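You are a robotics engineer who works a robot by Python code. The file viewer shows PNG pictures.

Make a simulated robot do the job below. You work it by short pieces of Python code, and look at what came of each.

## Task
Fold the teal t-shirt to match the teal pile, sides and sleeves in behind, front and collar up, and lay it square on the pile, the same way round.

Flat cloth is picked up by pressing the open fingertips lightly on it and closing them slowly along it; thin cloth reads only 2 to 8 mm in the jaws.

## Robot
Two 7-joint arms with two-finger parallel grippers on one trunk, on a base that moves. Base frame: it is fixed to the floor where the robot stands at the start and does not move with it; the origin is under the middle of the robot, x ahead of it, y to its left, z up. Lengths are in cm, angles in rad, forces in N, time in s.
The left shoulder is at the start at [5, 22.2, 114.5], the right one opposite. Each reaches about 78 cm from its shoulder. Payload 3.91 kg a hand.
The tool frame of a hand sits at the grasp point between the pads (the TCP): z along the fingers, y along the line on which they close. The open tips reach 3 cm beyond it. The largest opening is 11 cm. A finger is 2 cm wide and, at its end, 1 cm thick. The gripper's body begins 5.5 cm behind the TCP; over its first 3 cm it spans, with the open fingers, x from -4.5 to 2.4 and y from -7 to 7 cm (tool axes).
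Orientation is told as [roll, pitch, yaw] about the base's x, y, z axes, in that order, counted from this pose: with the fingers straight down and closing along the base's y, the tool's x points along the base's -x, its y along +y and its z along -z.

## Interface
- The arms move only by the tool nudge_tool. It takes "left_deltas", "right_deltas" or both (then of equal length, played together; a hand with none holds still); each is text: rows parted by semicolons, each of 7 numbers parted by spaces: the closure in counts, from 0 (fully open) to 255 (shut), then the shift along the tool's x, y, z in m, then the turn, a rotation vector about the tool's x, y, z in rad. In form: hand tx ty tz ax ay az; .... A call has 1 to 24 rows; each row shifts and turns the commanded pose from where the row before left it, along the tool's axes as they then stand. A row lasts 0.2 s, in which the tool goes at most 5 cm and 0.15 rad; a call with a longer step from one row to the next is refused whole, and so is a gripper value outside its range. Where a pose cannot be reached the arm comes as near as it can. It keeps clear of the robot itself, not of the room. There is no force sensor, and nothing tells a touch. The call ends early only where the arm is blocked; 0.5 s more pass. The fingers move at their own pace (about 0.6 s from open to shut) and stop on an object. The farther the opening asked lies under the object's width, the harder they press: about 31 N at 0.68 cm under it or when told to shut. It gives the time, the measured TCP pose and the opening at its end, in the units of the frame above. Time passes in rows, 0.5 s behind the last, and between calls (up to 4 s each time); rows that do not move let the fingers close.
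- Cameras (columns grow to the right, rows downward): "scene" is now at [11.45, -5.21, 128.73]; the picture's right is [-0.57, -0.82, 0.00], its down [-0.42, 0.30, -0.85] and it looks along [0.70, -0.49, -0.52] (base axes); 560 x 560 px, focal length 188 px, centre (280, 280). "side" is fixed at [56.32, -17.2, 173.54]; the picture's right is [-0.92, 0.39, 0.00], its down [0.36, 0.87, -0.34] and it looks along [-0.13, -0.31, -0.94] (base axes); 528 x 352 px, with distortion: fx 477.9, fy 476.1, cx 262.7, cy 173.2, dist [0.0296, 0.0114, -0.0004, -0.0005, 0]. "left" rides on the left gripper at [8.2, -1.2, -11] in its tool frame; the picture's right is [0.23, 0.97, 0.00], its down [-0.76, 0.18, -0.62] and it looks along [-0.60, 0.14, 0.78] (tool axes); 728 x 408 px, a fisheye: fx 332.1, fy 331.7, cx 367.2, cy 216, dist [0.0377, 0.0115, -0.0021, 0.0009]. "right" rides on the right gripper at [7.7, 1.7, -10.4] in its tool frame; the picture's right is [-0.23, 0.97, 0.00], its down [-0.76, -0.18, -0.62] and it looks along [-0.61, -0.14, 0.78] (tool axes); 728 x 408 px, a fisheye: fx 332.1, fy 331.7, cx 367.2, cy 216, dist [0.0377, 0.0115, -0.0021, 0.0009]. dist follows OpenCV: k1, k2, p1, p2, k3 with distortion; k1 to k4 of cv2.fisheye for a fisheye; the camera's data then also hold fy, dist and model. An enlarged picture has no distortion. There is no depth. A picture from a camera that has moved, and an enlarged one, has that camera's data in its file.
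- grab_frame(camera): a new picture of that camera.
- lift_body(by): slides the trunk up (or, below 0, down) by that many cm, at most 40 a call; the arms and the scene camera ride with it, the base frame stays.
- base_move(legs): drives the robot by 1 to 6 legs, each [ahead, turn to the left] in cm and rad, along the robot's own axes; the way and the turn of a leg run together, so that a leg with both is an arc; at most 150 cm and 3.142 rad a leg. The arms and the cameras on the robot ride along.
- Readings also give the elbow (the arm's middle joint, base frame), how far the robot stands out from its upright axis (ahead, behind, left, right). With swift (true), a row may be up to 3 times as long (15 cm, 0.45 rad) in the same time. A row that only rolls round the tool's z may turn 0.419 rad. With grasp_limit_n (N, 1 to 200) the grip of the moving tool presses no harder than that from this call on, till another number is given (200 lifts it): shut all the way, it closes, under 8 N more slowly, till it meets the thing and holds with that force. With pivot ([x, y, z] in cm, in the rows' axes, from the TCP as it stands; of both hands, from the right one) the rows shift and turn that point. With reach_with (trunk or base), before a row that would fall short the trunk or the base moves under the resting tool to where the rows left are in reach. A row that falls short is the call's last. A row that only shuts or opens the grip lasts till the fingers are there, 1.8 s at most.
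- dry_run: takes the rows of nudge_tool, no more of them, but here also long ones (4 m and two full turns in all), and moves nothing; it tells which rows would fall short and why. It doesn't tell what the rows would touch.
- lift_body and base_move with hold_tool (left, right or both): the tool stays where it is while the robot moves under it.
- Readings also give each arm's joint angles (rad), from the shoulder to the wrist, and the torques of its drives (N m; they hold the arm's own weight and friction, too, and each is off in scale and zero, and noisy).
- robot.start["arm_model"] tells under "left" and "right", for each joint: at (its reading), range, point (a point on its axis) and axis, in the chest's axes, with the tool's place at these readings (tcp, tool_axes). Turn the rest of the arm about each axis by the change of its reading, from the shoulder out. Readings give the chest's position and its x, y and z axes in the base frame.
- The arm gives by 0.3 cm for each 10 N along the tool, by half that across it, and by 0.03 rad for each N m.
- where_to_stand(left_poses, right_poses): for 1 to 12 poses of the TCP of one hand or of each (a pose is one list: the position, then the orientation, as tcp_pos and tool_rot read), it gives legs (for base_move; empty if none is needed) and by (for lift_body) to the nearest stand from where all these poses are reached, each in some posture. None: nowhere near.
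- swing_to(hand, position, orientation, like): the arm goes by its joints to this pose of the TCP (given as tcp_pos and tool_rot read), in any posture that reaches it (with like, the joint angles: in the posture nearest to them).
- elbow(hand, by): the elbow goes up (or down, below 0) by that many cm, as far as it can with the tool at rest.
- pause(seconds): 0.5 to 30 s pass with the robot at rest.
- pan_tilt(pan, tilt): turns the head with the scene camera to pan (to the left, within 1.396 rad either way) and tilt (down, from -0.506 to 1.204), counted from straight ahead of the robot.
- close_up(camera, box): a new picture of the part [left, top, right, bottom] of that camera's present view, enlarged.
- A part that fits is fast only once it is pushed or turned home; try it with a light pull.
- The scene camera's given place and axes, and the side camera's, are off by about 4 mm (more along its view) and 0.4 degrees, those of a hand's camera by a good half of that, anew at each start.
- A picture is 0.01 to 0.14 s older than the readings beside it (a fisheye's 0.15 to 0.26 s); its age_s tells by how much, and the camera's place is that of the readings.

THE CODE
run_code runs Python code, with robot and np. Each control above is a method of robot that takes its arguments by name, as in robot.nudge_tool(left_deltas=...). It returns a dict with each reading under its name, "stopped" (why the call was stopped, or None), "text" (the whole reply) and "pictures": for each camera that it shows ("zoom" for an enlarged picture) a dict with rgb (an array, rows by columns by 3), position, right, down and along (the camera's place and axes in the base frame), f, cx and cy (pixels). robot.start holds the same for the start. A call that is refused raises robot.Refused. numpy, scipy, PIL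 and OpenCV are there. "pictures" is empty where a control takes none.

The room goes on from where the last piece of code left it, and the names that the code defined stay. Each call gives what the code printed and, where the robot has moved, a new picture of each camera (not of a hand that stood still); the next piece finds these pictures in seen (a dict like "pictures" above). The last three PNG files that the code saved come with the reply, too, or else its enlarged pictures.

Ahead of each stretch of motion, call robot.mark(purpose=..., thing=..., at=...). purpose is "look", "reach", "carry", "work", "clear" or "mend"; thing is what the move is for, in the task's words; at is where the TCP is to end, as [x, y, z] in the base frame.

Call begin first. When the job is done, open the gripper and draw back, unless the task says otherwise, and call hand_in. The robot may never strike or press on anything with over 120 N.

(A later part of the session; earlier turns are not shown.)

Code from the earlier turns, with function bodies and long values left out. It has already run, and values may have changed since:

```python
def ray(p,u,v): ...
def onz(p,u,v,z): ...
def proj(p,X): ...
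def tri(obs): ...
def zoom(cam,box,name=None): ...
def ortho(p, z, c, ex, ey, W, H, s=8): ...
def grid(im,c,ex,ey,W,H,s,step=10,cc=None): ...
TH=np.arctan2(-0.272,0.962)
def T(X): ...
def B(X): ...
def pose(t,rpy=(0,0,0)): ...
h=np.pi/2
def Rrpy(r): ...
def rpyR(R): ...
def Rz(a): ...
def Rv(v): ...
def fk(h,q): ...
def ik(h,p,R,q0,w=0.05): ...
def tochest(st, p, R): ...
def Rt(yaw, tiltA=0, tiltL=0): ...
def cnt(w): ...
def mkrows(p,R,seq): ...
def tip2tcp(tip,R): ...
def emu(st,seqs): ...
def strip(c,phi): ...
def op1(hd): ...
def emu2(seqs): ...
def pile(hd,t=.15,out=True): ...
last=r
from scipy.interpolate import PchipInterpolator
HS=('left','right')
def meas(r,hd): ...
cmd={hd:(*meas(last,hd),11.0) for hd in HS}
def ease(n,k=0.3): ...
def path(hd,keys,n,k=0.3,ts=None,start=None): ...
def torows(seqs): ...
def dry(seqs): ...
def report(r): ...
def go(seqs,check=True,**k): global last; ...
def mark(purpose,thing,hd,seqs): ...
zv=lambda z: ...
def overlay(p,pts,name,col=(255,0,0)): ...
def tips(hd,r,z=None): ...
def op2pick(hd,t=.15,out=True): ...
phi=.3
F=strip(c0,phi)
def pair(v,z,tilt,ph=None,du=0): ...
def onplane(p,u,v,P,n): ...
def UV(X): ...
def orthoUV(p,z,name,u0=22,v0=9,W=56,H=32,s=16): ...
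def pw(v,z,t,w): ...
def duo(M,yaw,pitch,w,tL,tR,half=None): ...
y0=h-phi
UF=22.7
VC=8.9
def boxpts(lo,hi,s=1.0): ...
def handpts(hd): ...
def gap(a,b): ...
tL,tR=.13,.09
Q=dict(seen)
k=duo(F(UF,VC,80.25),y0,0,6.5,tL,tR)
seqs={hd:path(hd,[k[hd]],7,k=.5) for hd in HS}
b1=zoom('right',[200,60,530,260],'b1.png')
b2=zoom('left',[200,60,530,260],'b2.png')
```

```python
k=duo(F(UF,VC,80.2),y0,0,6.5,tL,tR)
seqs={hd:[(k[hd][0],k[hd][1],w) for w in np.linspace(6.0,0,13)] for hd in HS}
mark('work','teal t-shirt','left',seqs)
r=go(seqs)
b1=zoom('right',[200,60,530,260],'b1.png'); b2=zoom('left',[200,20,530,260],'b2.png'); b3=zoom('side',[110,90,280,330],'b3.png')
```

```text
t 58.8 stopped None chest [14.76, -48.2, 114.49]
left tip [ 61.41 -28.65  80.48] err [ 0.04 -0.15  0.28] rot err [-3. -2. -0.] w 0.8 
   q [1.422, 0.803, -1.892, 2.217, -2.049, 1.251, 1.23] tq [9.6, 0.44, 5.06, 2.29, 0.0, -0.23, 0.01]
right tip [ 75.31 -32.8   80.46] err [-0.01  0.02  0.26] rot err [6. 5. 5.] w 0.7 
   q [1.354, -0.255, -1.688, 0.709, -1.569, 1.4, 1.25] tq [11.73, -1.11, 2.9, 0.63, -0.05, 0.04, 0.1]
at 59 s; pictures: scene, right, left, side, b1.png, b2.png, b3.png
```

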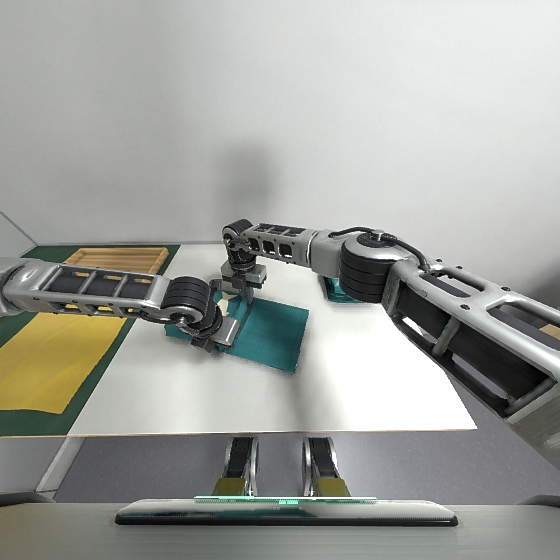

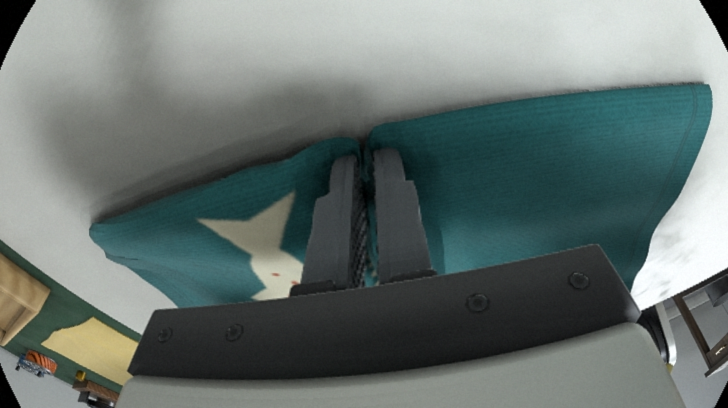

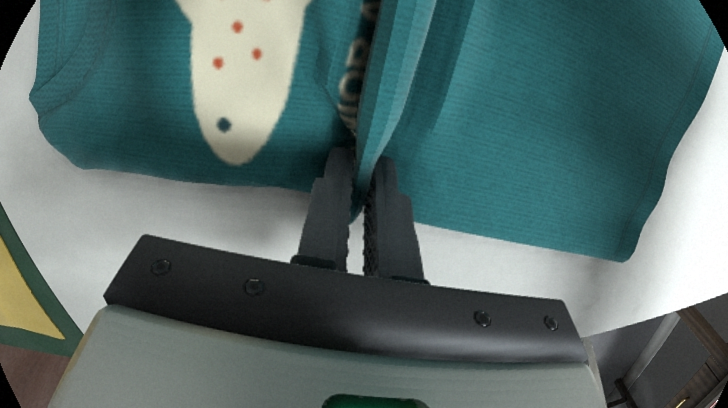

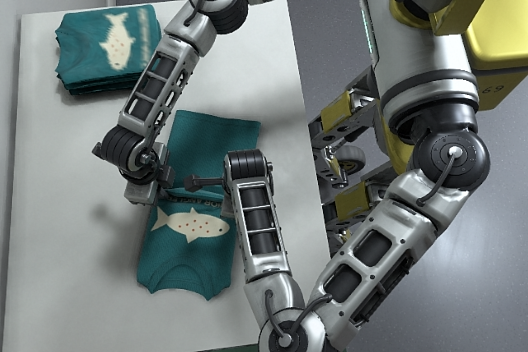

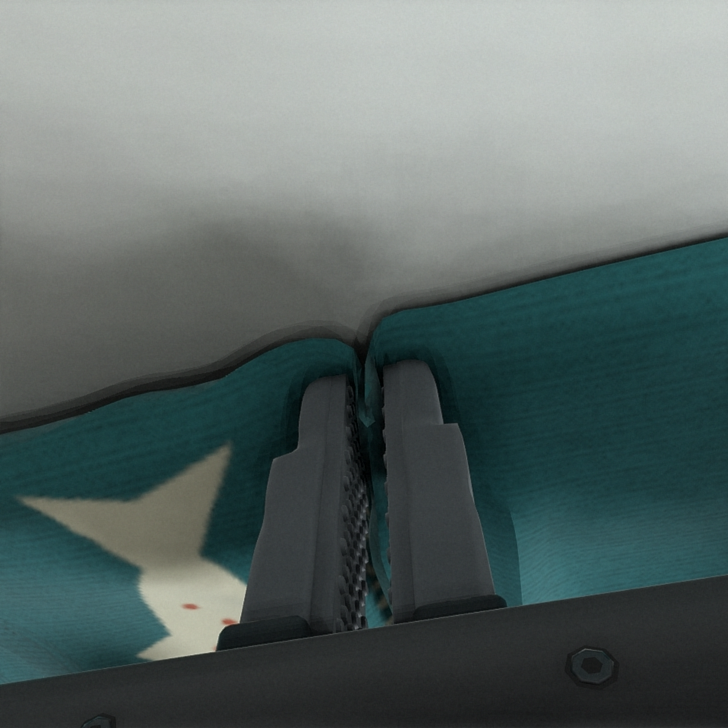

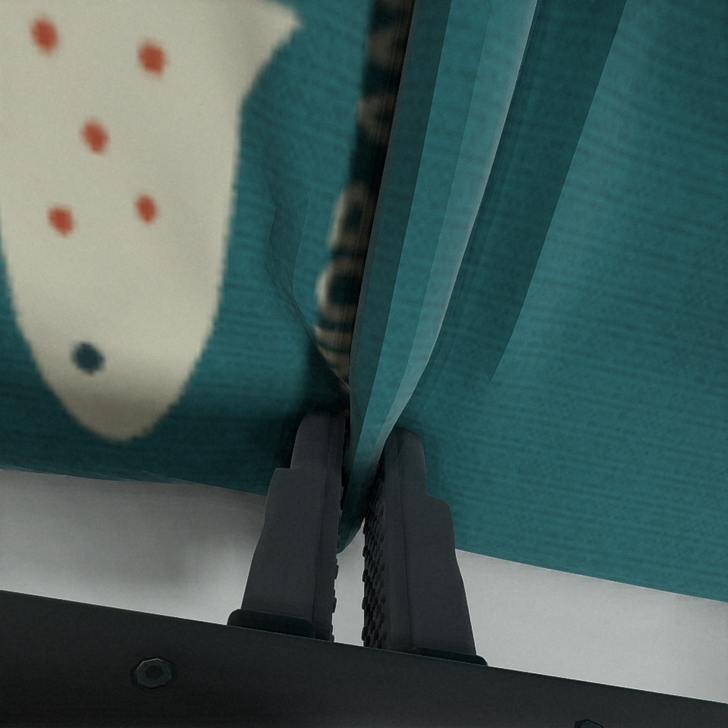

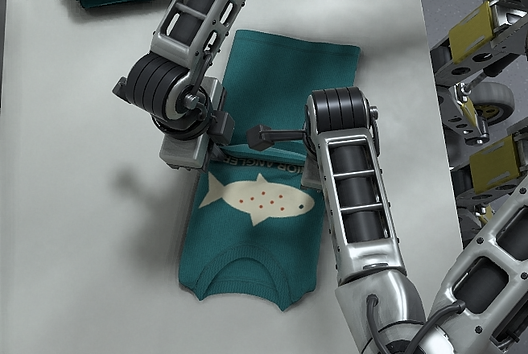

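```python
ks=[duo(F(UF,VC,92),y0,0,0,tL,tR,7.35),duo(F(UF,VC,102),y0,0,0,tL,tR,7.35)]
seqs={hd:path(hd,[k[hd] for k in ks],18,ts=[.54,1]) for hd in HS}
mark('work','teal t-shirt','left',seqs)
r=go(seqs)
b1=zoom('scene',[150,200,330,380],'b1.png'); b3=zoom('side',[110,90,280,330],'b3.png')
```

```text
t 62.8 stopped None chest [14.83, -48.21, 114.45]
left tip [ 61.35 -28.52 102.01] err [ 0.03 -0.03  0.01] rot err [-3.  2.  0.] w 0.77 
   q [1.887, 0.85, -1.539, 2.26, -1.354, 1.587, 1.136] tq [12.08, -1.15, 7.45, -1.36, 0.02, -0.05, -0.02]
right tip [ 75.41 -32.81 102.02] err [0.04 0.03 0.02] rot err [4. 7. 3.] w 0.7 
   q [1.74, -0.232, -1.485, 0.763, -1.393, 1.745, 1.307] tq [14.33, 2.14, 4.24, 0.16, -0.02, 0.08, 0.13]
at 64 s; pictures: scene, right, left, side, b1.png, b3.png
```

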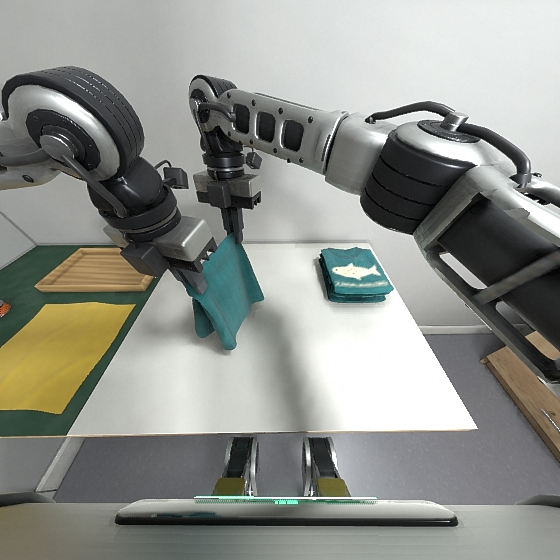

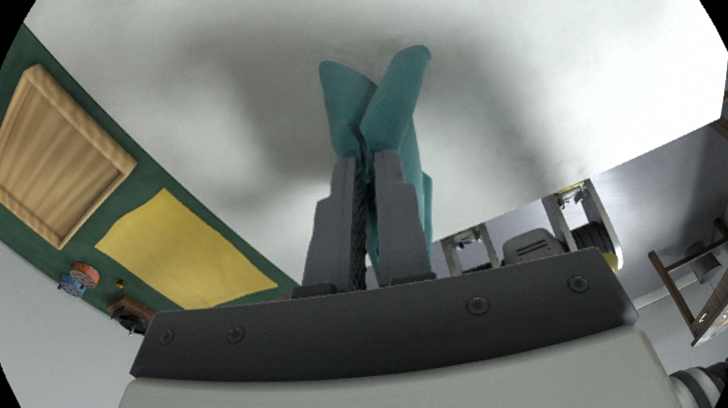

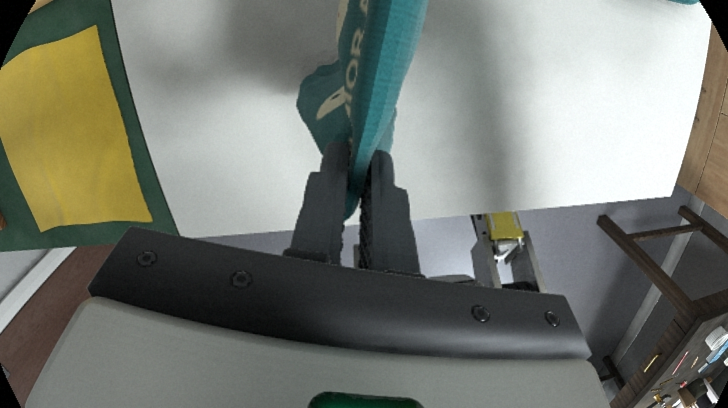

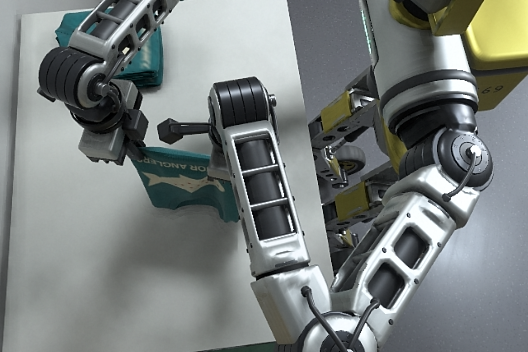

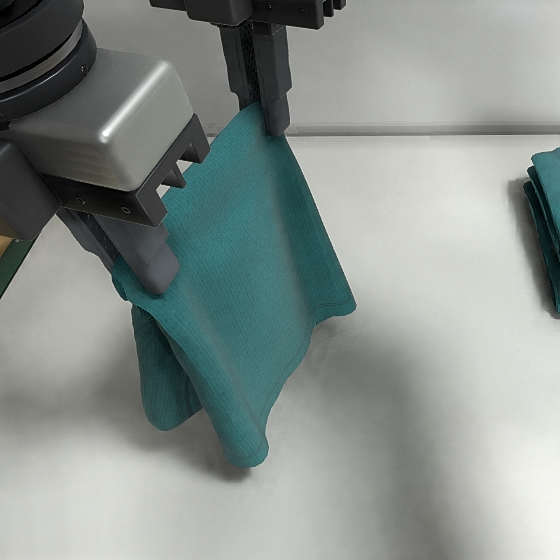

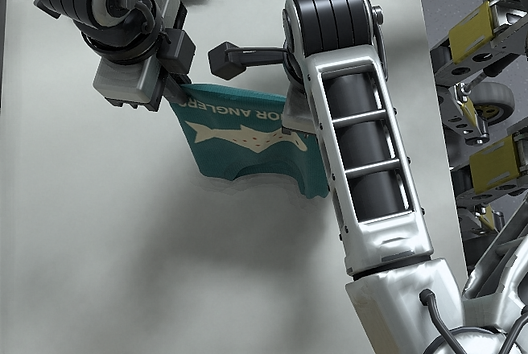

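```python
Q=dict(seen)
for k_,o in {'hemFar':[(b1,356,308),(Q['right'],427,47)],'shFar':[(b3,205,177),(Q['right'],321,63)],'shNear':[(b1,160,429),(b3,322,197),(Q['left'],299,105)]}.items():
    X,e=tri(o); print(k_,UV(T(X)),e)
print([UV(T(onz(b1,255,466,z))) for z in (82,83,84)])
c1=zoom('right',[280,20,480,220],'c1.png'); c2=zoom('scene',[180,260,275,360],'c2.png'); c3=zoom('side',[135,135,250,235],'c3.png')
```

```text
hemFar [28.5  16.07 83.77] [0.11, 0.11]
shFar [18.22 16.35 82.49] [0.07, 0.07]
shNear [17.8   0.06 84.36] [0.45, 0.2, 0.56]
[array([25.77,  0.41, 82.  ]), array([26.15,  0.06, 83.  ]), array([26.53, -0.29, 84.  ])]
at 65 s; pictures: c1.png, c2.png, c3.png
```

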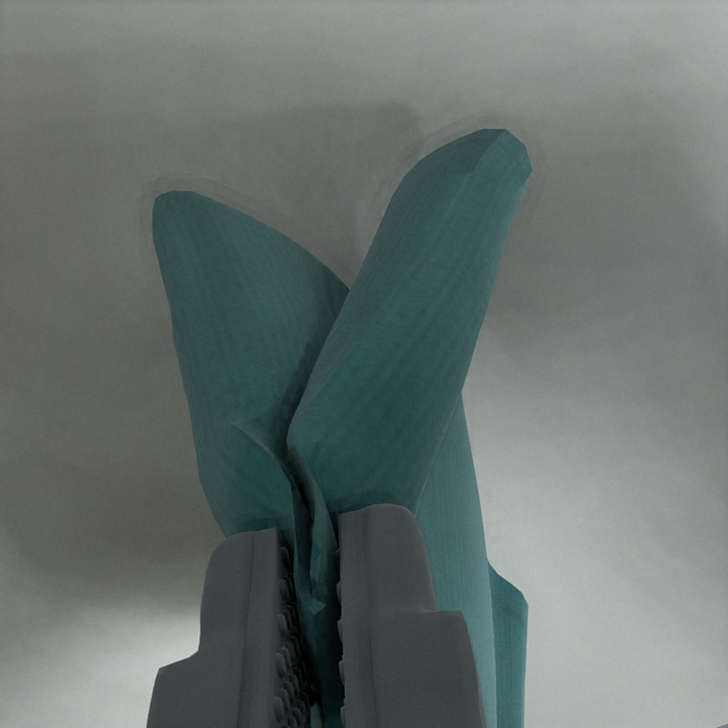

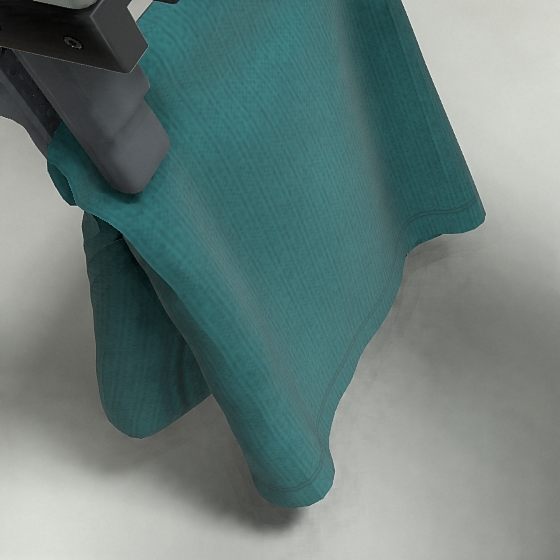

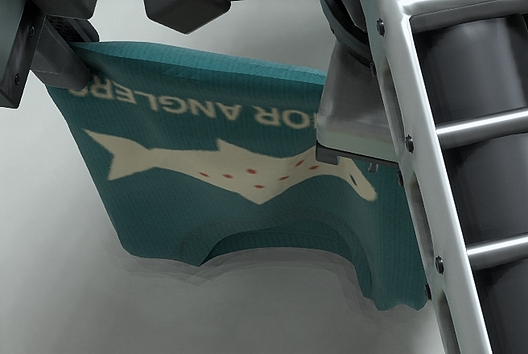

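```python
x=last['robot x, y, heading']; C=T([x[0],x[1],0]); print(C,x[2]-TH)
def rot_about(k,a):
    return {hd:(C+Rz(a)@(k[hd][0]-C),Rz(a)@k[hd][1],k[hd][2]) for hd in HS}
LP=-66.3
for turn in (0,-.12,-.2,-.28):
  for Af,pf in ((96,.9),(96,.7),(98,.8),(98,1.0)):
    ks=[duo((76,-50,108),.65,.35,0,tL,tR,7.35),duo((88,-62,108.5),.15,.65,0,tL,tR,7.35),duo((Af,LP,107),0,pf,0,tL,tR,7.35),duo((Af-1.5,LP,103),0,pf,0,tL,tR,7.35),duo((86,LP,94),0,.75,0,tL,tR,7.35),duo((76.5,LP,87.3),0,.7,0,tL,tR,7.35),duo((70,LP,87.5),0,.65,4,tL,tR,7.35)]
    ks=[rot_about(k,-turn) for k in ks]
    print(turn,Af,pf,dry({hd:[k[hd] for k in ks] for hd in HS})[:330])
```

```text
[ 27.15 -42.15   0.  ] -0.015448341772105745
0 96 0.9 left hand would fall short: row 3 (row 3: joint 2 at its end (1 is at the shoulder); short by 1.8 cm and 0.052 rad; another posture of the arm reaches the last pose; with reach_with the robot looks for a place from which the rows are in reach)
0 96 0.7 left hand would fall short: row 3, 4 (row 3: joint 2 at its end (1 is at the shoulder); short by 4.6 cm and 0.07 rad; another posture of the arm reaches the last pose; with reach_with the robot looks for a place from which the rows are in reach)
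0 98 0.8 left hand would fall short: row 3, 4 (row 3: joint 2 at its end (1 is at the shoulder); short by 5.4 cm and 0.087 rad; another posture of the arm reaches the last pose; with reach_with the robot looks for a place from which the rows are in reach)
0 98 1.0 left hand would fall short: row 3 (row 3: joint 2 at its end (1 is at the shoulder); short by 2.5 cm and 0.07 rad; another posture of the arm reaches the last pose; with reach_with the robot looks for a place from which the rows are in reach)
-0.12 96 0.9 every row is in reach
-0.12 96 0.7 left hand would fall short: row 3 (row 3: joint 2 at its end (1 is at the shoulder); short by 0.5 cm and 0.0 rad; another posture of the arm reaches the last pose; with reach_with the robot looks for a place from which the rows are in reach)
-0.12 98 0.8 left hand would fall short: row 3 (row 3: joint 2 at its end (1 is at the shoulder); short by 0.7 cm and 0.017 rad; another posture of the arm reaches the last pose; with reach_with the robot looks for a place from which the rows are in reach)
-0.12 98 1.0 every row is in reach
-0.2 96 0.9 every row is in reach
-0.2 96 0.7 every row is in reach
-0.2 98 0.8 every row is in reach
-0.2 98 1.0 every row is in reach
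-0.28 96 0.9 every row is in reach
-0.28 96 0.7 every row is in reach
-0.28 98 0.8 every row is in reach
-0.28 98 1.0 every row is in reach
at 65 s; pictures: scene, side
```

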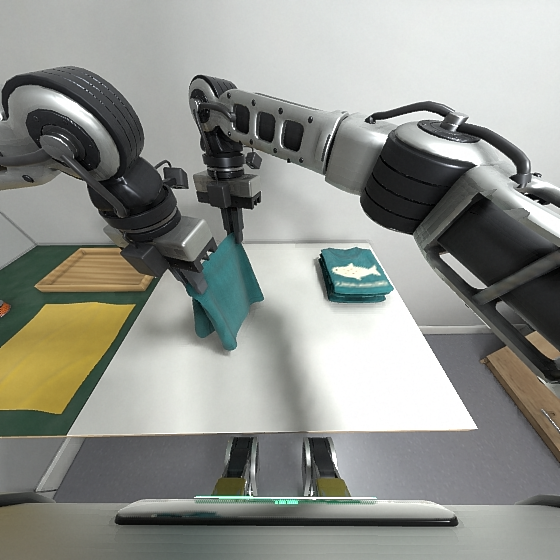

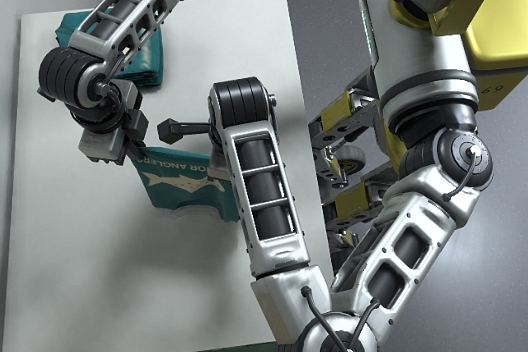

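```python
def chestT(r):
    ax=np.array(r['chest axes']); return T(r['chest position']),np.arctan2(ax[0][1],ax[0][0])
p0,a0=chestT(last)
robot.mark(purpose='carry',thing='teal t-shirt',at=[round(float(v),1) for v in B([94,-59,109])])
r=robot.base_move(legs=[[0,-0.23]]); last=r
p1,a1_=chestT(r); d=a1_-a0; p0[2]=p1[2]=0
print(r['stopped'],d,p1-p0)
for hd in HS: cmd[hd]=(p1+Rz(d)@(cmd[hd][0]-p0),Rz(d)@cmd[hd][1],0)
report(r)
M0=(cmd['left'][0]+cmd['right'][0])/2; dl=cmd['left'][0]-cmd['right'][0]; yaw0=np.arctan2(dl[1],dl[0])-h
print(M0,yaw0)
def duopath(keys,n,ts,k=.3,half=7.35):
    P=PchipInterpolator([0]+list(ts),np.array(keys,float))(np.clip(ease(n,k),0,1))
    ks=[duo(p[:3],p[3],p[4],p[5],tL,tR,half) for p in P]
    return {hd:[q[hd] for q in ks] for hd in HS}
LP=-66.25
seqs=duopath([[*M0,yaw0,0,0],[75,-49.5,107.5,.65,.3,0],[86,-61,108.5,.22,.6,0],[96,LP,107,0,.75,0]],22,[.33,.68,1])
print(dry(seqs))
```

```text
None -0.22608236511397117 [-0.    0.05  0.  ]
t 66.0 stopped None chest [14.84, -48.16, 114.45]
left tip [ 63.54 -36.45 101.95] err [-0.02 -0.05 -0.05] rot err [-4.  3. -4.] w 0.77 
   q [1.885, 0.852, -1.539, 2.264, -1.354, 1.585, 1.133] tq [11.04, -0.62, 7.43, -0.7, 0.02, -0.12, -0.06]
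right tip [ 76.3  -43.78 101.98] err [ 0.02 -0.   -0.02] rot err [ 5.  4. -5.] w 0.67 
   q [1.74, -0.23, -1.487, 0.768, -1.393, 1.744, 1.316] tq [14.24, 1.54, 3.94, -0.47, -0.1, 0.1, 0.15]
[ 69.92 -40.09 102.  ] 1.0447139616809258
every row is in reach
at 66 s; pictures: scene, right, left, side
```

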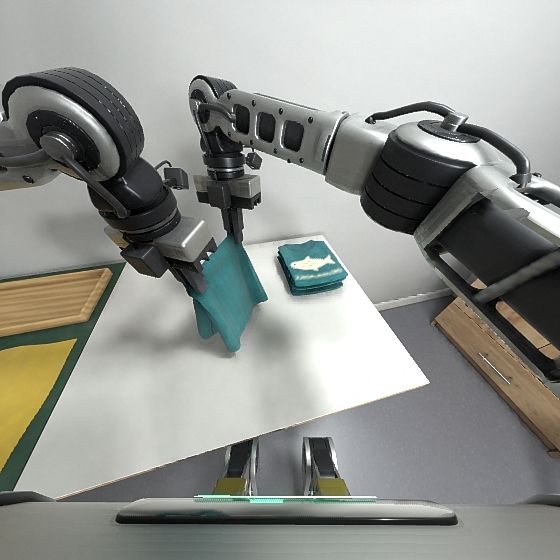

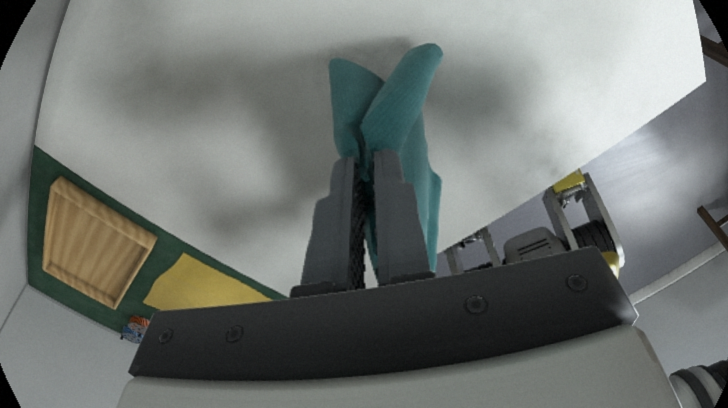

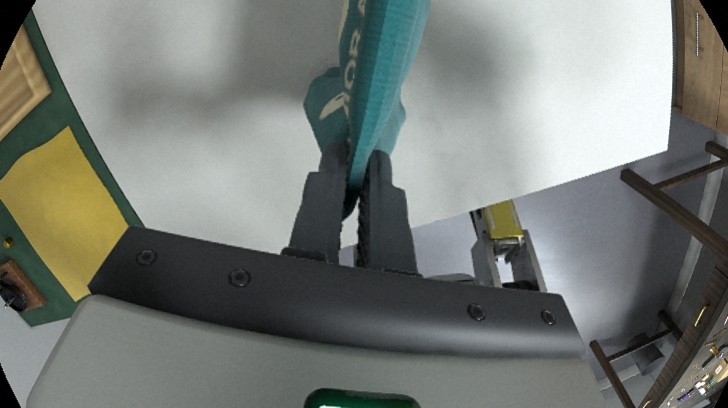

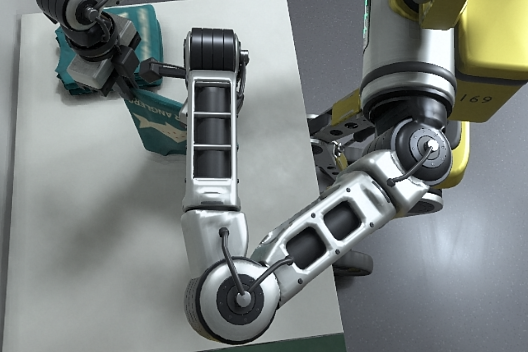

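```python
mark('carry','teal t-shirt','left',seqs)
r=go(seqs)
b1=zoom('scene',[255,195,375,315],'b1.png'); b3=zoom('side',[0,0,180,120],'b3.png')
```

```text
t 72.1 stopped None chest [14.84, -48.2, 114.45]
left tip [ 95.93 -59.1  106.9 ] err [-0.07 -0.2  -0.1 ] rot err [-5.  8. -1.] w 0.74 
   q [1.782, -0.059, -1.686, 0.735, -1.922, 1.152, -0.482] tq [20.83, 1.42, 5.57, -0.22, -0.63, -0.47, -0.01]
right tip [ 95.89 -73.69 106.7 ] err [-0.11 -0.09 -0.3 ] rot err [ 7.  5. -7.] w 0.67 
   q [1.655, 0.33, -1.389, 0.777, -1.723, 1.025, 1.761] tq [16.99, 0.65, 4.34, 1.08, -0.21, -0.66, 0.13]
at 73 s; pictures: scene, right, left, side, b1.png, b3.png
```

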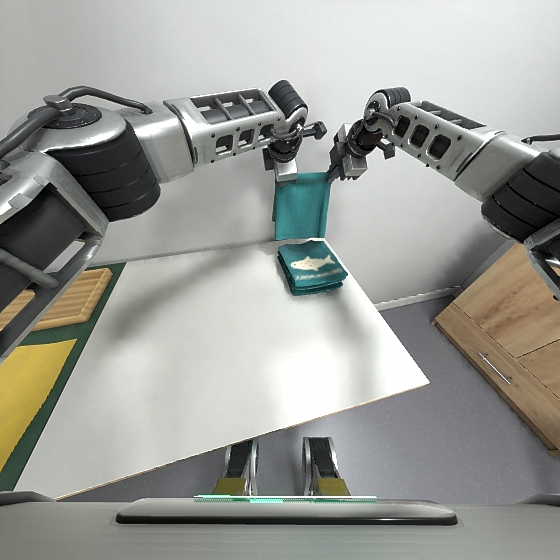

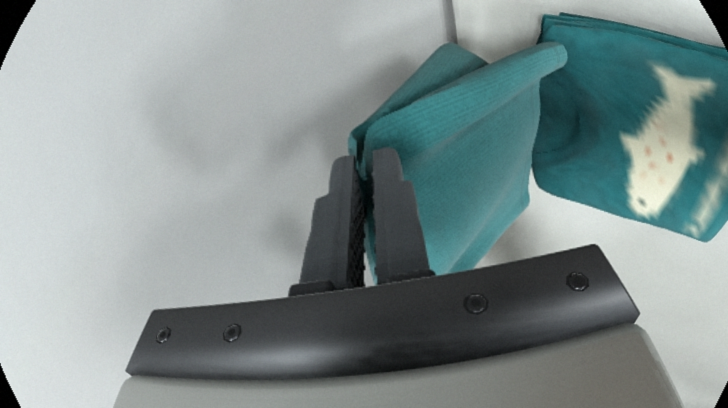

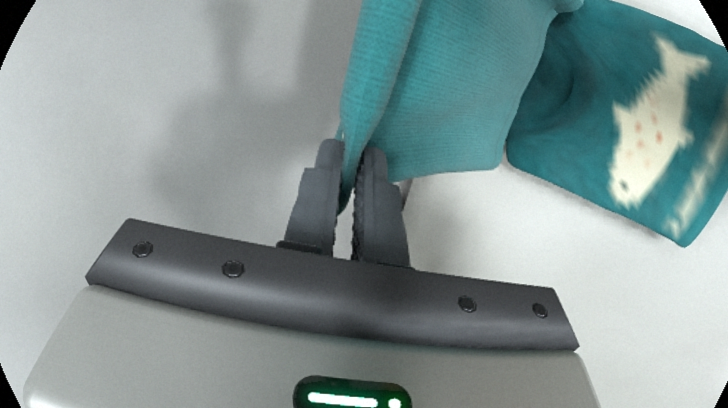

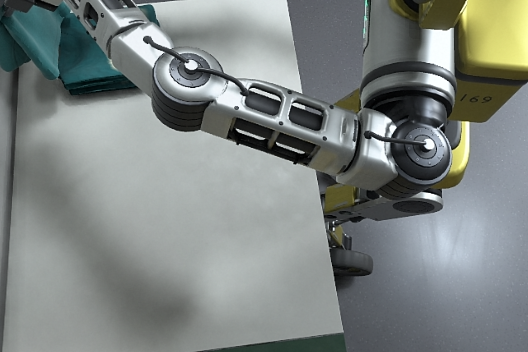

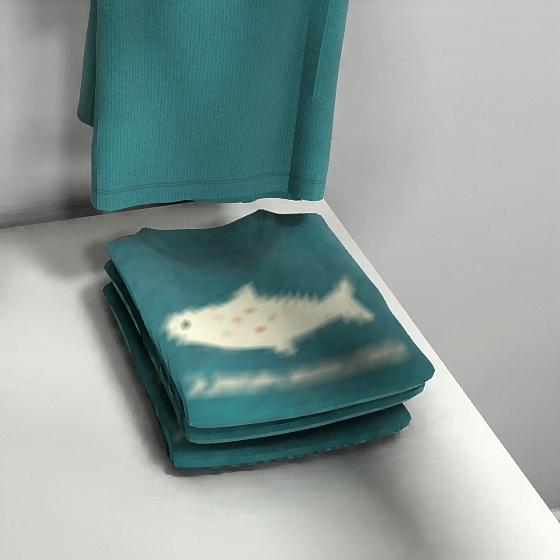

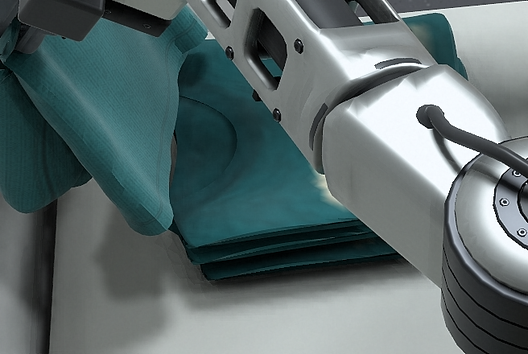

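```python
Q=dict(seen)
for k_,o in {'hemL':[(b1,98,209),(b3,165,230),(Q['left'],499,165),(Q['right'],529,203)],'hemR':[(b1,322,199),(Q['right'],565,53)],'colL':[(b1,82,124),(b3,25,208)],
 'pile eye':[(b1,186,324),(Q['left'],624,186),(Q['right'],642,203)],'pile dot':[(b1,260,329),(Q['left'],660,139),(Q['right'],671,158)],'pile shL':[(b1,107,246),(b3,188,250),(Q['left'],508,163),(Q['right'],540,187)],'pile foldL':[(b1,190,425),(Q['left'],685,245),(Q['right'],708,240)]}.items():
    X,e=tri(o); print(k_,T(X),e)
for nm,uv in {'shL':(107,246),'n1':(146,229),'n2':(261,210),'shR':(320,215),'foldR':(434,372),'foldL':(190,422)}.items(): print(nm,T(onz(b1,*uv,85.6)))
c1=zoom('right',[330,10,600,280],'c1.png'); c2=zoom('side',[0,0,90,100],'c2.png')
```

```text
hemL [ 93.91 -57.19  88.59] [0.46, 0.31, 0.31, 0.22]
hemR [ 91.54 -74.05  88.97] [0.1, 0.1]
colL [101.99 -57.66  91.71] [0.03, 0.03]
pile eye [ 82.61 -60.65  86.59] [0.07, 0.06, 0.04]
pile dot [ 81.51 -65.78  85.93] [0.05, 0.1, 0.07]
pile shL [ 93.61 -57.37  85.59] [0.42, 0.34, 0.1, 0.08]
pile foldL [ 74.53 -58.55  85.47] [0.09, 0.06, 0.13]
shL [ 93.97 -57.78  85.6 ]
n1 [ 95.44 -61.33  85.6 ]
n2 [ 95.79 -71.19  85.6 ]
shR [ 93.98 -75.61  85.6 ]
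foldR [ 75.05 -75.8   85.6 ]
foldL [ 74.56 -58.61  85.6 ]
at 73 s; pictures: c1.png, c2.png
```

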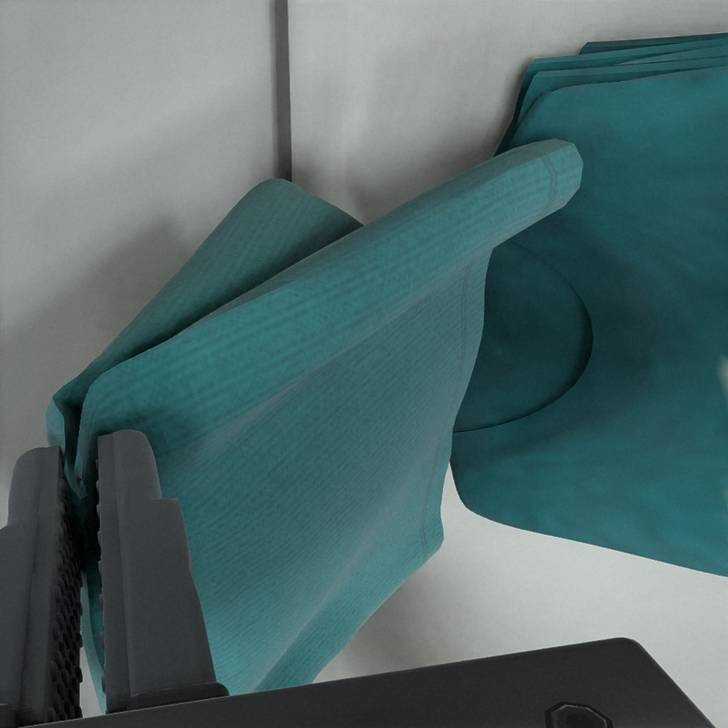

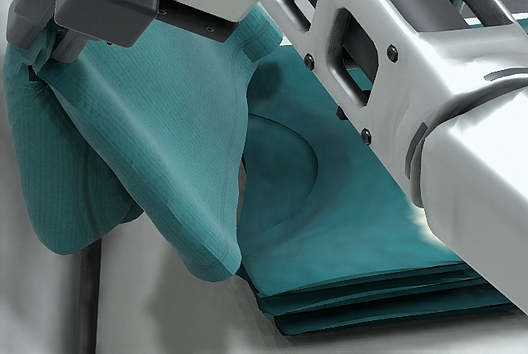

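```python
LP=-66.35
keys=[[96,-66.25,107,0,.75,0],[98.2,LP,105.6,0,.82,0],[98.2,LP,103.2,0,.82,0],[94,LP,101.6,0,.8,0],[88.5,LP,97.5,0,.82,0],[83,LP,92.4,0,.86,0],[79.8,LP,89.5,0,.9,0],[78,LP,88.4,0,.9,0]]
seqs=duopath(keys,24,[.11,.22,.38,.58,.8,.93,1],k=.12)
mark('carry','teal t-shirt','left',seqs)
r=go(seqs)
b1=zoom('scene',[255,205,375,325],'b1.png'); b3=zoom('side',[20,0,200,120],'b3.png')
```

```text
t 77.7 stopped None chest [14.83, -48.21, 114.37]
left tip [ 77.8  -59.21  88.36] err [-0.2  -0.21 -0.04] rot err [-6.  6. -4.] w 0.74 
   q [1.59, 0.009, -2.004, 1.623, -2.491, 1.382, 0.518] tq [15.86, -0.21, 7.65, 0.48, -0.86, 0.41, 0.0]
right tip [ 77.77 -73.72  88.26] err [-0.23 -0.02 -0.14] rot err [ 3.  3. -6.] w 0.67 
   q [1.171, 0.984, -1.496, 1.895, -2.573, 0.717, 2.604] tq [10.33, 2.46, 6.71, 2.11, -0.4, -0.53, 0.04]
at 78 s; pictures: scene, right, left, side, b1.png, b3.png
```

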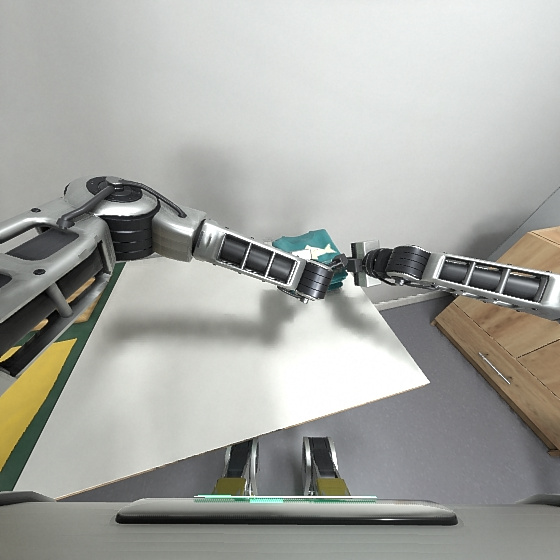

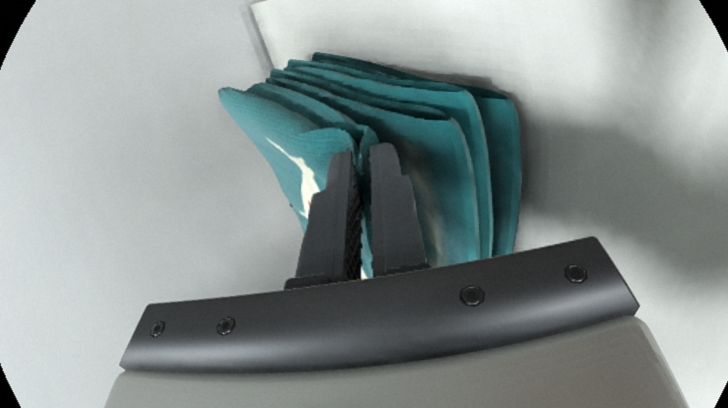

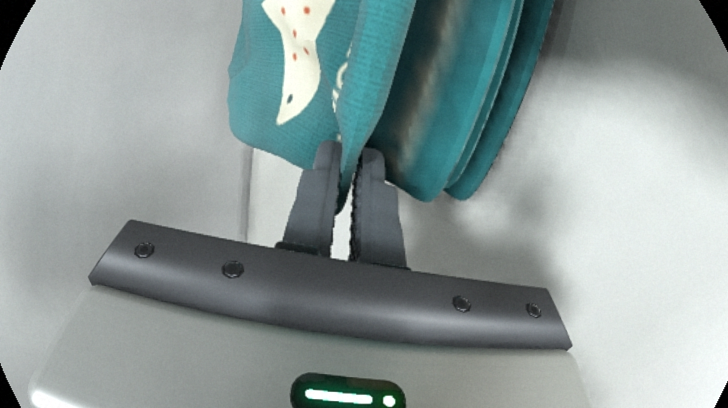

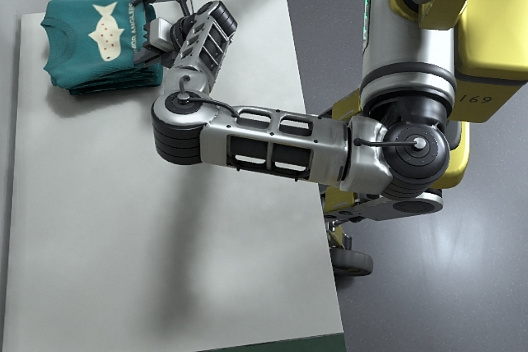

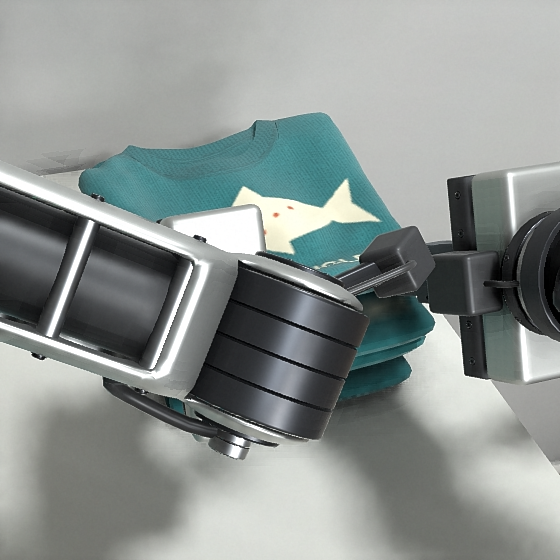

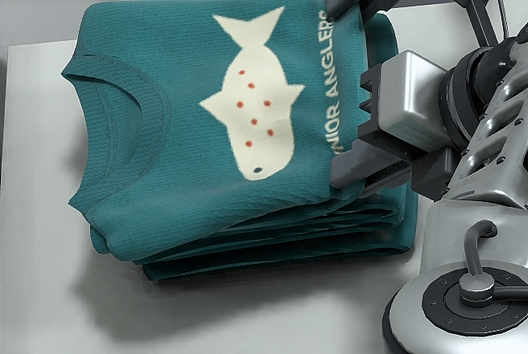

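```python
Q=dict(seen)
for k_,o in {'neckL':[(b1,129,146),(b3,70,205)],'neckR':[(b1,256,120),(b3,63,73)],'shL':[(b1,80,178),(b3,103,240),(Q['left'],232,130)],'shR':[(b1,324,113),(b3,92,4),(Q['right'],220,91)],'tailtop':[(b1,348,179),(b3,212,14)],'tailbot':[(b1,381,221),(b3,282,8)],'fin':[(b1,244,186),(b3,199,102)],'eye':[(b3,258,169),(Q['left'],290,98)]}.items():
    X,e=tri(o); print(k_,T(X),e)
c1=zoom('right',[200,30,540,250],'c1.png'); c2=zoom('side',[35,40,175,110],'c2.png'); c3=zoom('left',[210,0,560,230],'c3.png')
```

```text
neckL [ 97.04 -60.08  87.8 ] [0.32, 0.32]
neckR [ 97.6  -70.86  88.31] [0.26, 0.26]
shL [ 93.88 -55.72  88.38] [0.4, 0.52, 0.23]
shR [ 95.22 -75.64  89.55] [0.28, 0.27, 0.08]
tailtop [ 86.42 -73.6   89.69] [0.27, 0.27]
tailbot [ 81.43 -73.75  89.55] [0.35, 0.35]
fin [ 87.37 -66.08  89.69] [0.26, 0.26]
eye [ 83.71 -60.75  88.62] [0.26, 0.26]
at 78 s; pictures: c1.png, c2.png, c3.png
```

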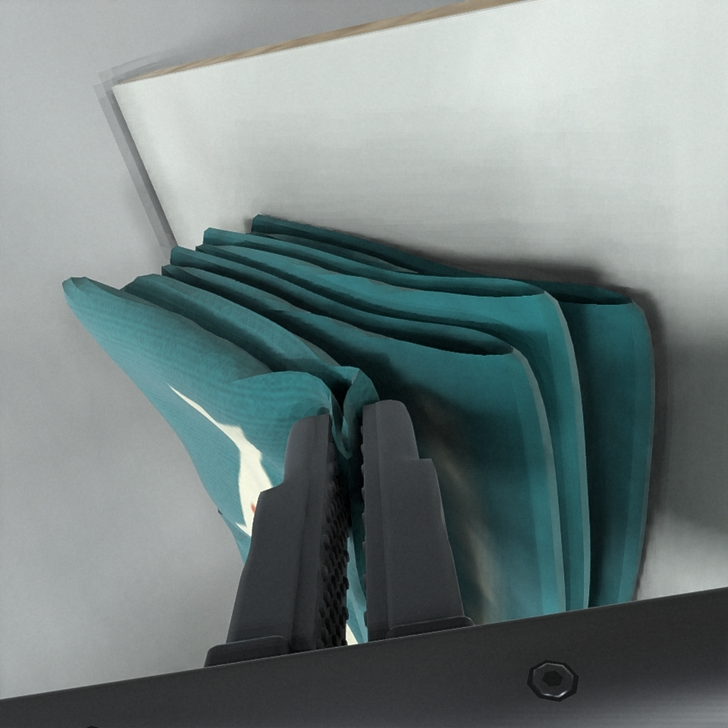

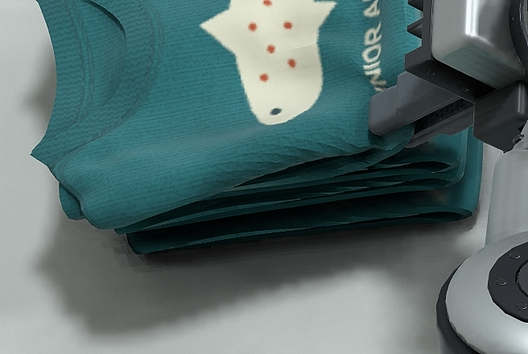

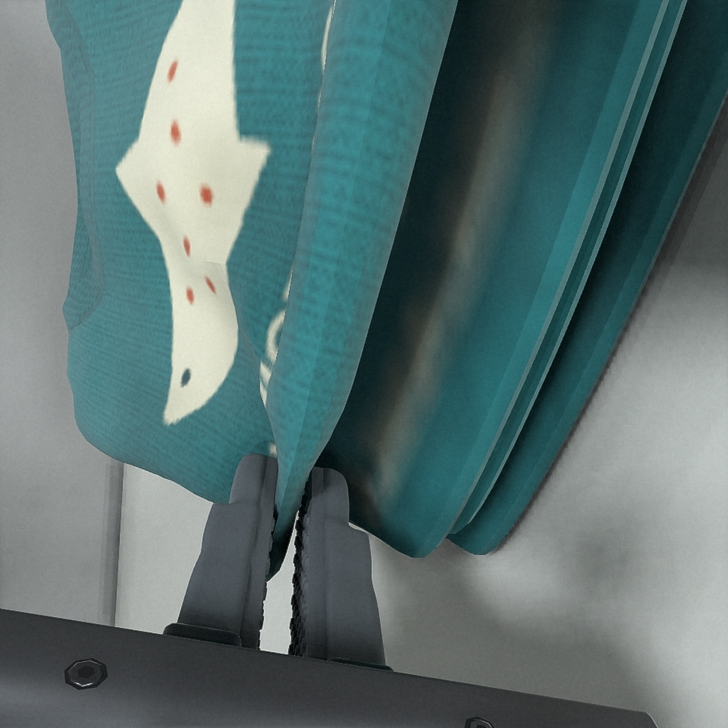

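```python
rows=[(77.6,88.2,-.01,.9,0),(77.0,87.9,-.025,.9,0),(76.6,87.7,-.035,.9,0),(76.45,87.6,-.04,.9,0),
(76.45,87.9,-.04,.9,1.7),(76.4,88.2,-.04,.9,2.7),(76.3,88.45,-.04,.9,3.6),(76.1,88.75,-.04,.9,4.5),
(75.5,88.8,-.04,.9,4.5),(74.6,88.85,-.04,.89,4.5),(73.4,89.0,-.04,.87,4.5),(71.9,89.4,-.04,.83,4.5),(70.2,90.2,-.04,.77,4.5),(68.5,91.4,-.04,.69,4.5),(66.9,92.8,-.04,.6,4.5),(65.6,94.2,-.04,.52,4.5),(64.7,95.3,-.04,.46,4.5),(64.3,95.8,-.04,.43,4.5)]
ks=[duo((a,LP,z),y,p,w,tL,tR,7.35) for a,z,y,p,w in rows]
full={hd:[k[hd] for k in ks] for hd in HS}
print(dry(full))
s1={hd:full[hd][:4] for hd in HS}; s2={hd:full[hd][4:] for hd in HS}
mark('carry','teal t-shirt','left',s1); r=go(s1)
b3=zoom('side',[20,0,200,120],'b3.png'); b1=zoom('scene',[255,205,375,325],'b1.png')
```

```text
every row is in reach
t 79.2 stopped None chest [14.83, -48.21, 114.43]
left tip [ 76.59 -59.21  87.61] err [-0.15 -0.2   0.01] rot err [-4.  1. -5.] w 0.74 
   q [1.581, 0.014, -2.025, 1.667, -2.529, 1.381, 0.539] tq [16.0, 0.0, 7.7, 0.51, -0.61, 0.23, -0.03]
right tip [ 75.92 -73.62  87.45] err [-0.23  0.07 -0.15] rot err [ 1.  5. -3.] w 0.67 
   q [1.054, 1.009, -1.405, 1.965, -2.66, 0.782, 2.651] tq [8.89, 3.19, 6.05, 2.56, -0.38, -0.21, 0.1]
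at 79 s; pictures: scene, right, left, side, b3.png, b1.png
```

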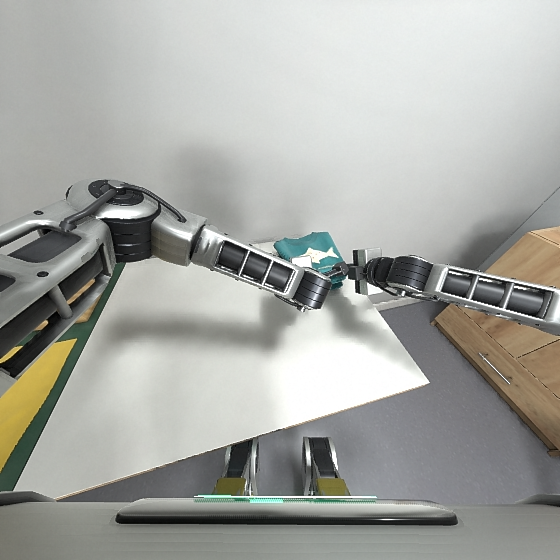

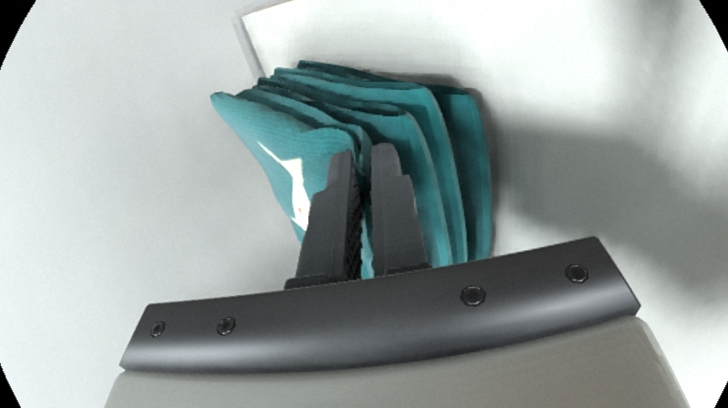

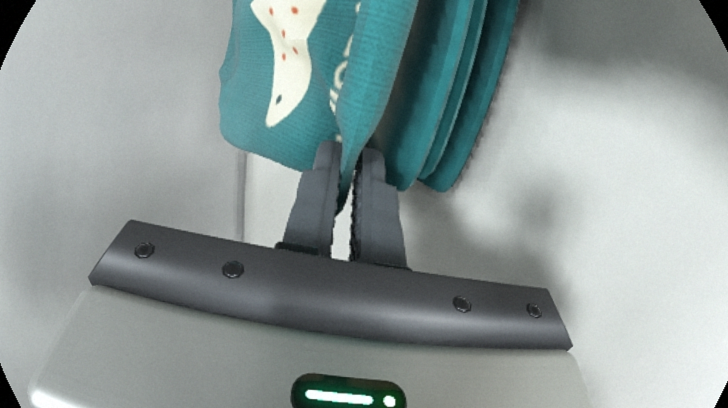

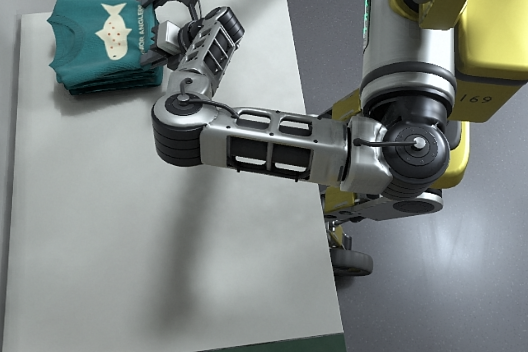

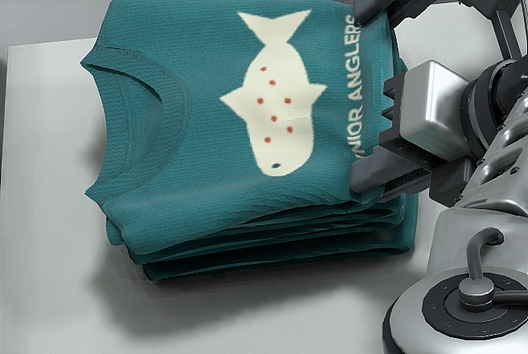

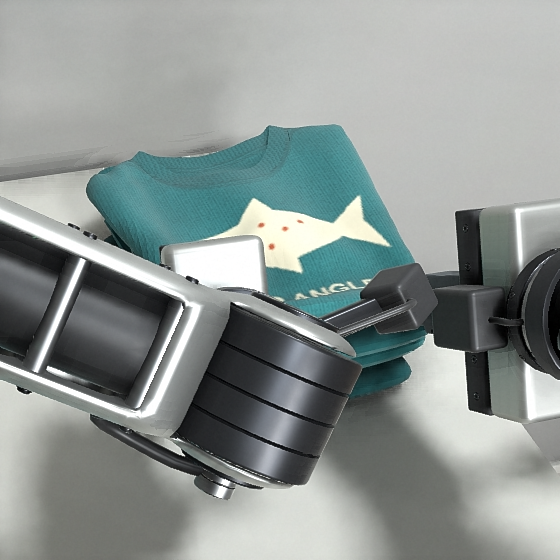

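```python
Q=dict(seen)
res={}
for k_,o in {'neckL':[(b1,139,152),(b3,85,193)],'neckR':[(b1,267,126),(b3,81,61)],'shL':[(b1,86,188),(b3,128,245),(Q['left'],222,137)],'shR':[(b1,339,125),(Q['right'],211,95)],'tailtop':[(b1,360,194),(b3,238,12)],'fin':[(b1,253,198),(b3,220,98)]}.items():
    X,e=tri(o); res[k_]=T(X); print(k_,T(X),e)
nm=(res['neckL']+res['neckR'])/2; print('neck middle',nm)
if abs(nm[0]-95.8)<0.8 and abs(nm[1]+66.2)<0.8:
    mark('clear','teal t-shirt','left',s2); r=go(s2)
    b3=zoom('side',[20,0,200,120],'b3.png'); b1=zoom('scene',[255,205,375,325],'b1.png')
```

```text
neckL [ 95.86 -60.64  88.06] [0.22, 0.22]
neckR [ 96.11 -71.28  88.74] [0.17, 0.17]
shL [ 92.41 -55.66  88.47] [0.36, 0.16, 0.29]
shR [ 93.69 -76.3   89.57] [0.1, 0.1]
tailtop [ 84.56 -73.63  89.69] [0.34, 0.34]
fin [ 85.89 -66.21  89.74] [0.27, 0.27]
neck middle [ 95.99 -65.96  88.4 ]
t 82.5 stopped None chest [14.82, -48.21, 114.5]
left tip [ 64.41 -59.14  95.81] err [-0.19 -0.13  0.01] rot err [-5.  5. -4.] w 4.45 
   q [1.686, 0.065, -1.63, 1.855, -1.918, 1.536, 0.408] tq [14.65, 0.44, 8.29, 0.27, -0.53, 0.06, 0.07]
right tip [ 63.8  -73.61  95.76] err [-0.21  0.08 -0.04] rot err [ 5.  4. -1.] w 4.51 
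   q [1.367, 1.182, -1.293, 2.224, -1.831, 1.33, 2.402] tq [8.32, 1.88, 5.73, 0.35, -0.34, -0.4, 0.06]
at 82 s; pictures: scene, right, left, side, b3.png, b1.png
```

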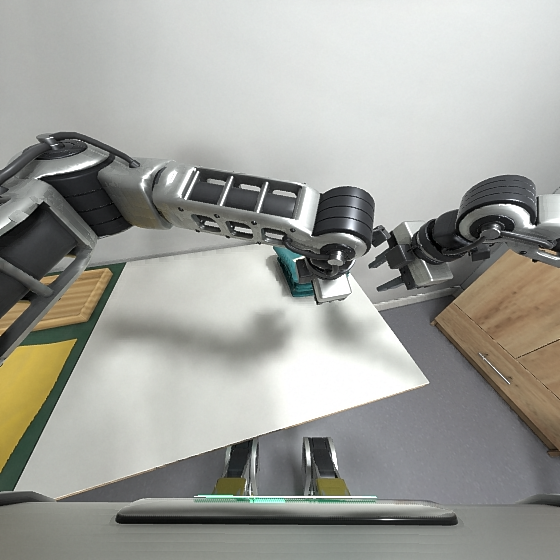

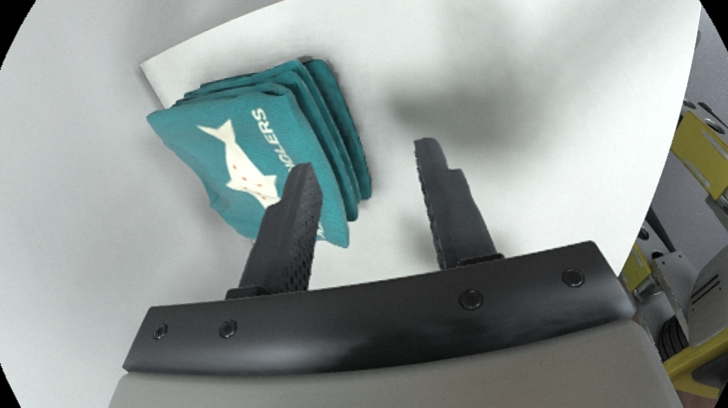

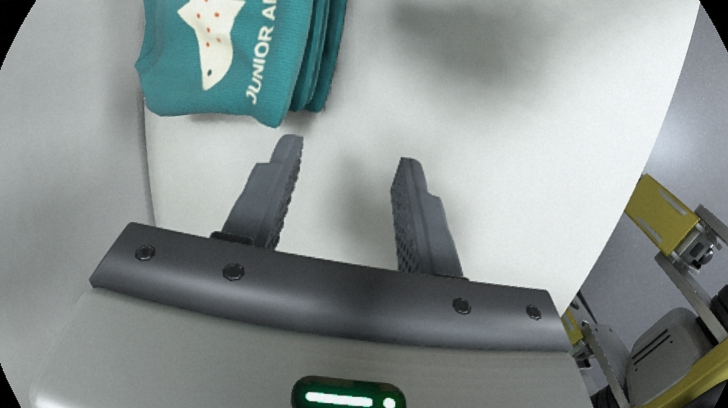

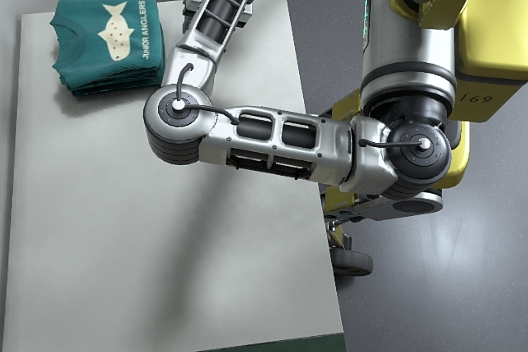

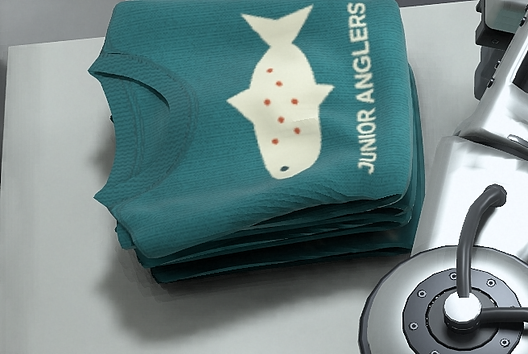

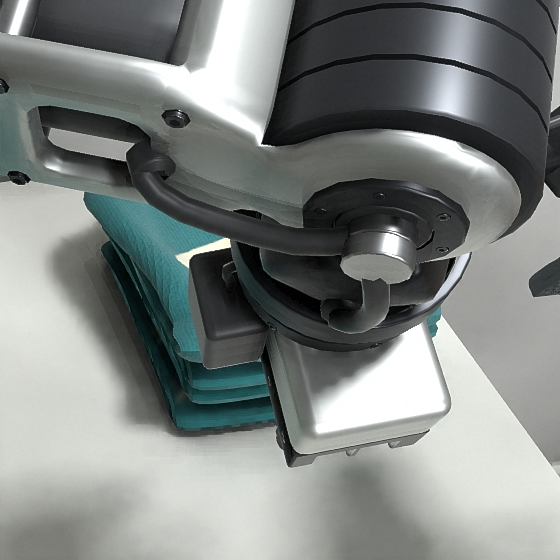

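```python
Q=dict(seen)
c1=zoom('right',[130,40,390,270],'c1.png'); c2=zoom('left',[120,0,360,150],'c2.png'); c3=zoom('side',[40,0,175,100],'c3.png')
```

```text
at 82 s; pictures: c1.png, c2.png, c3.png
```

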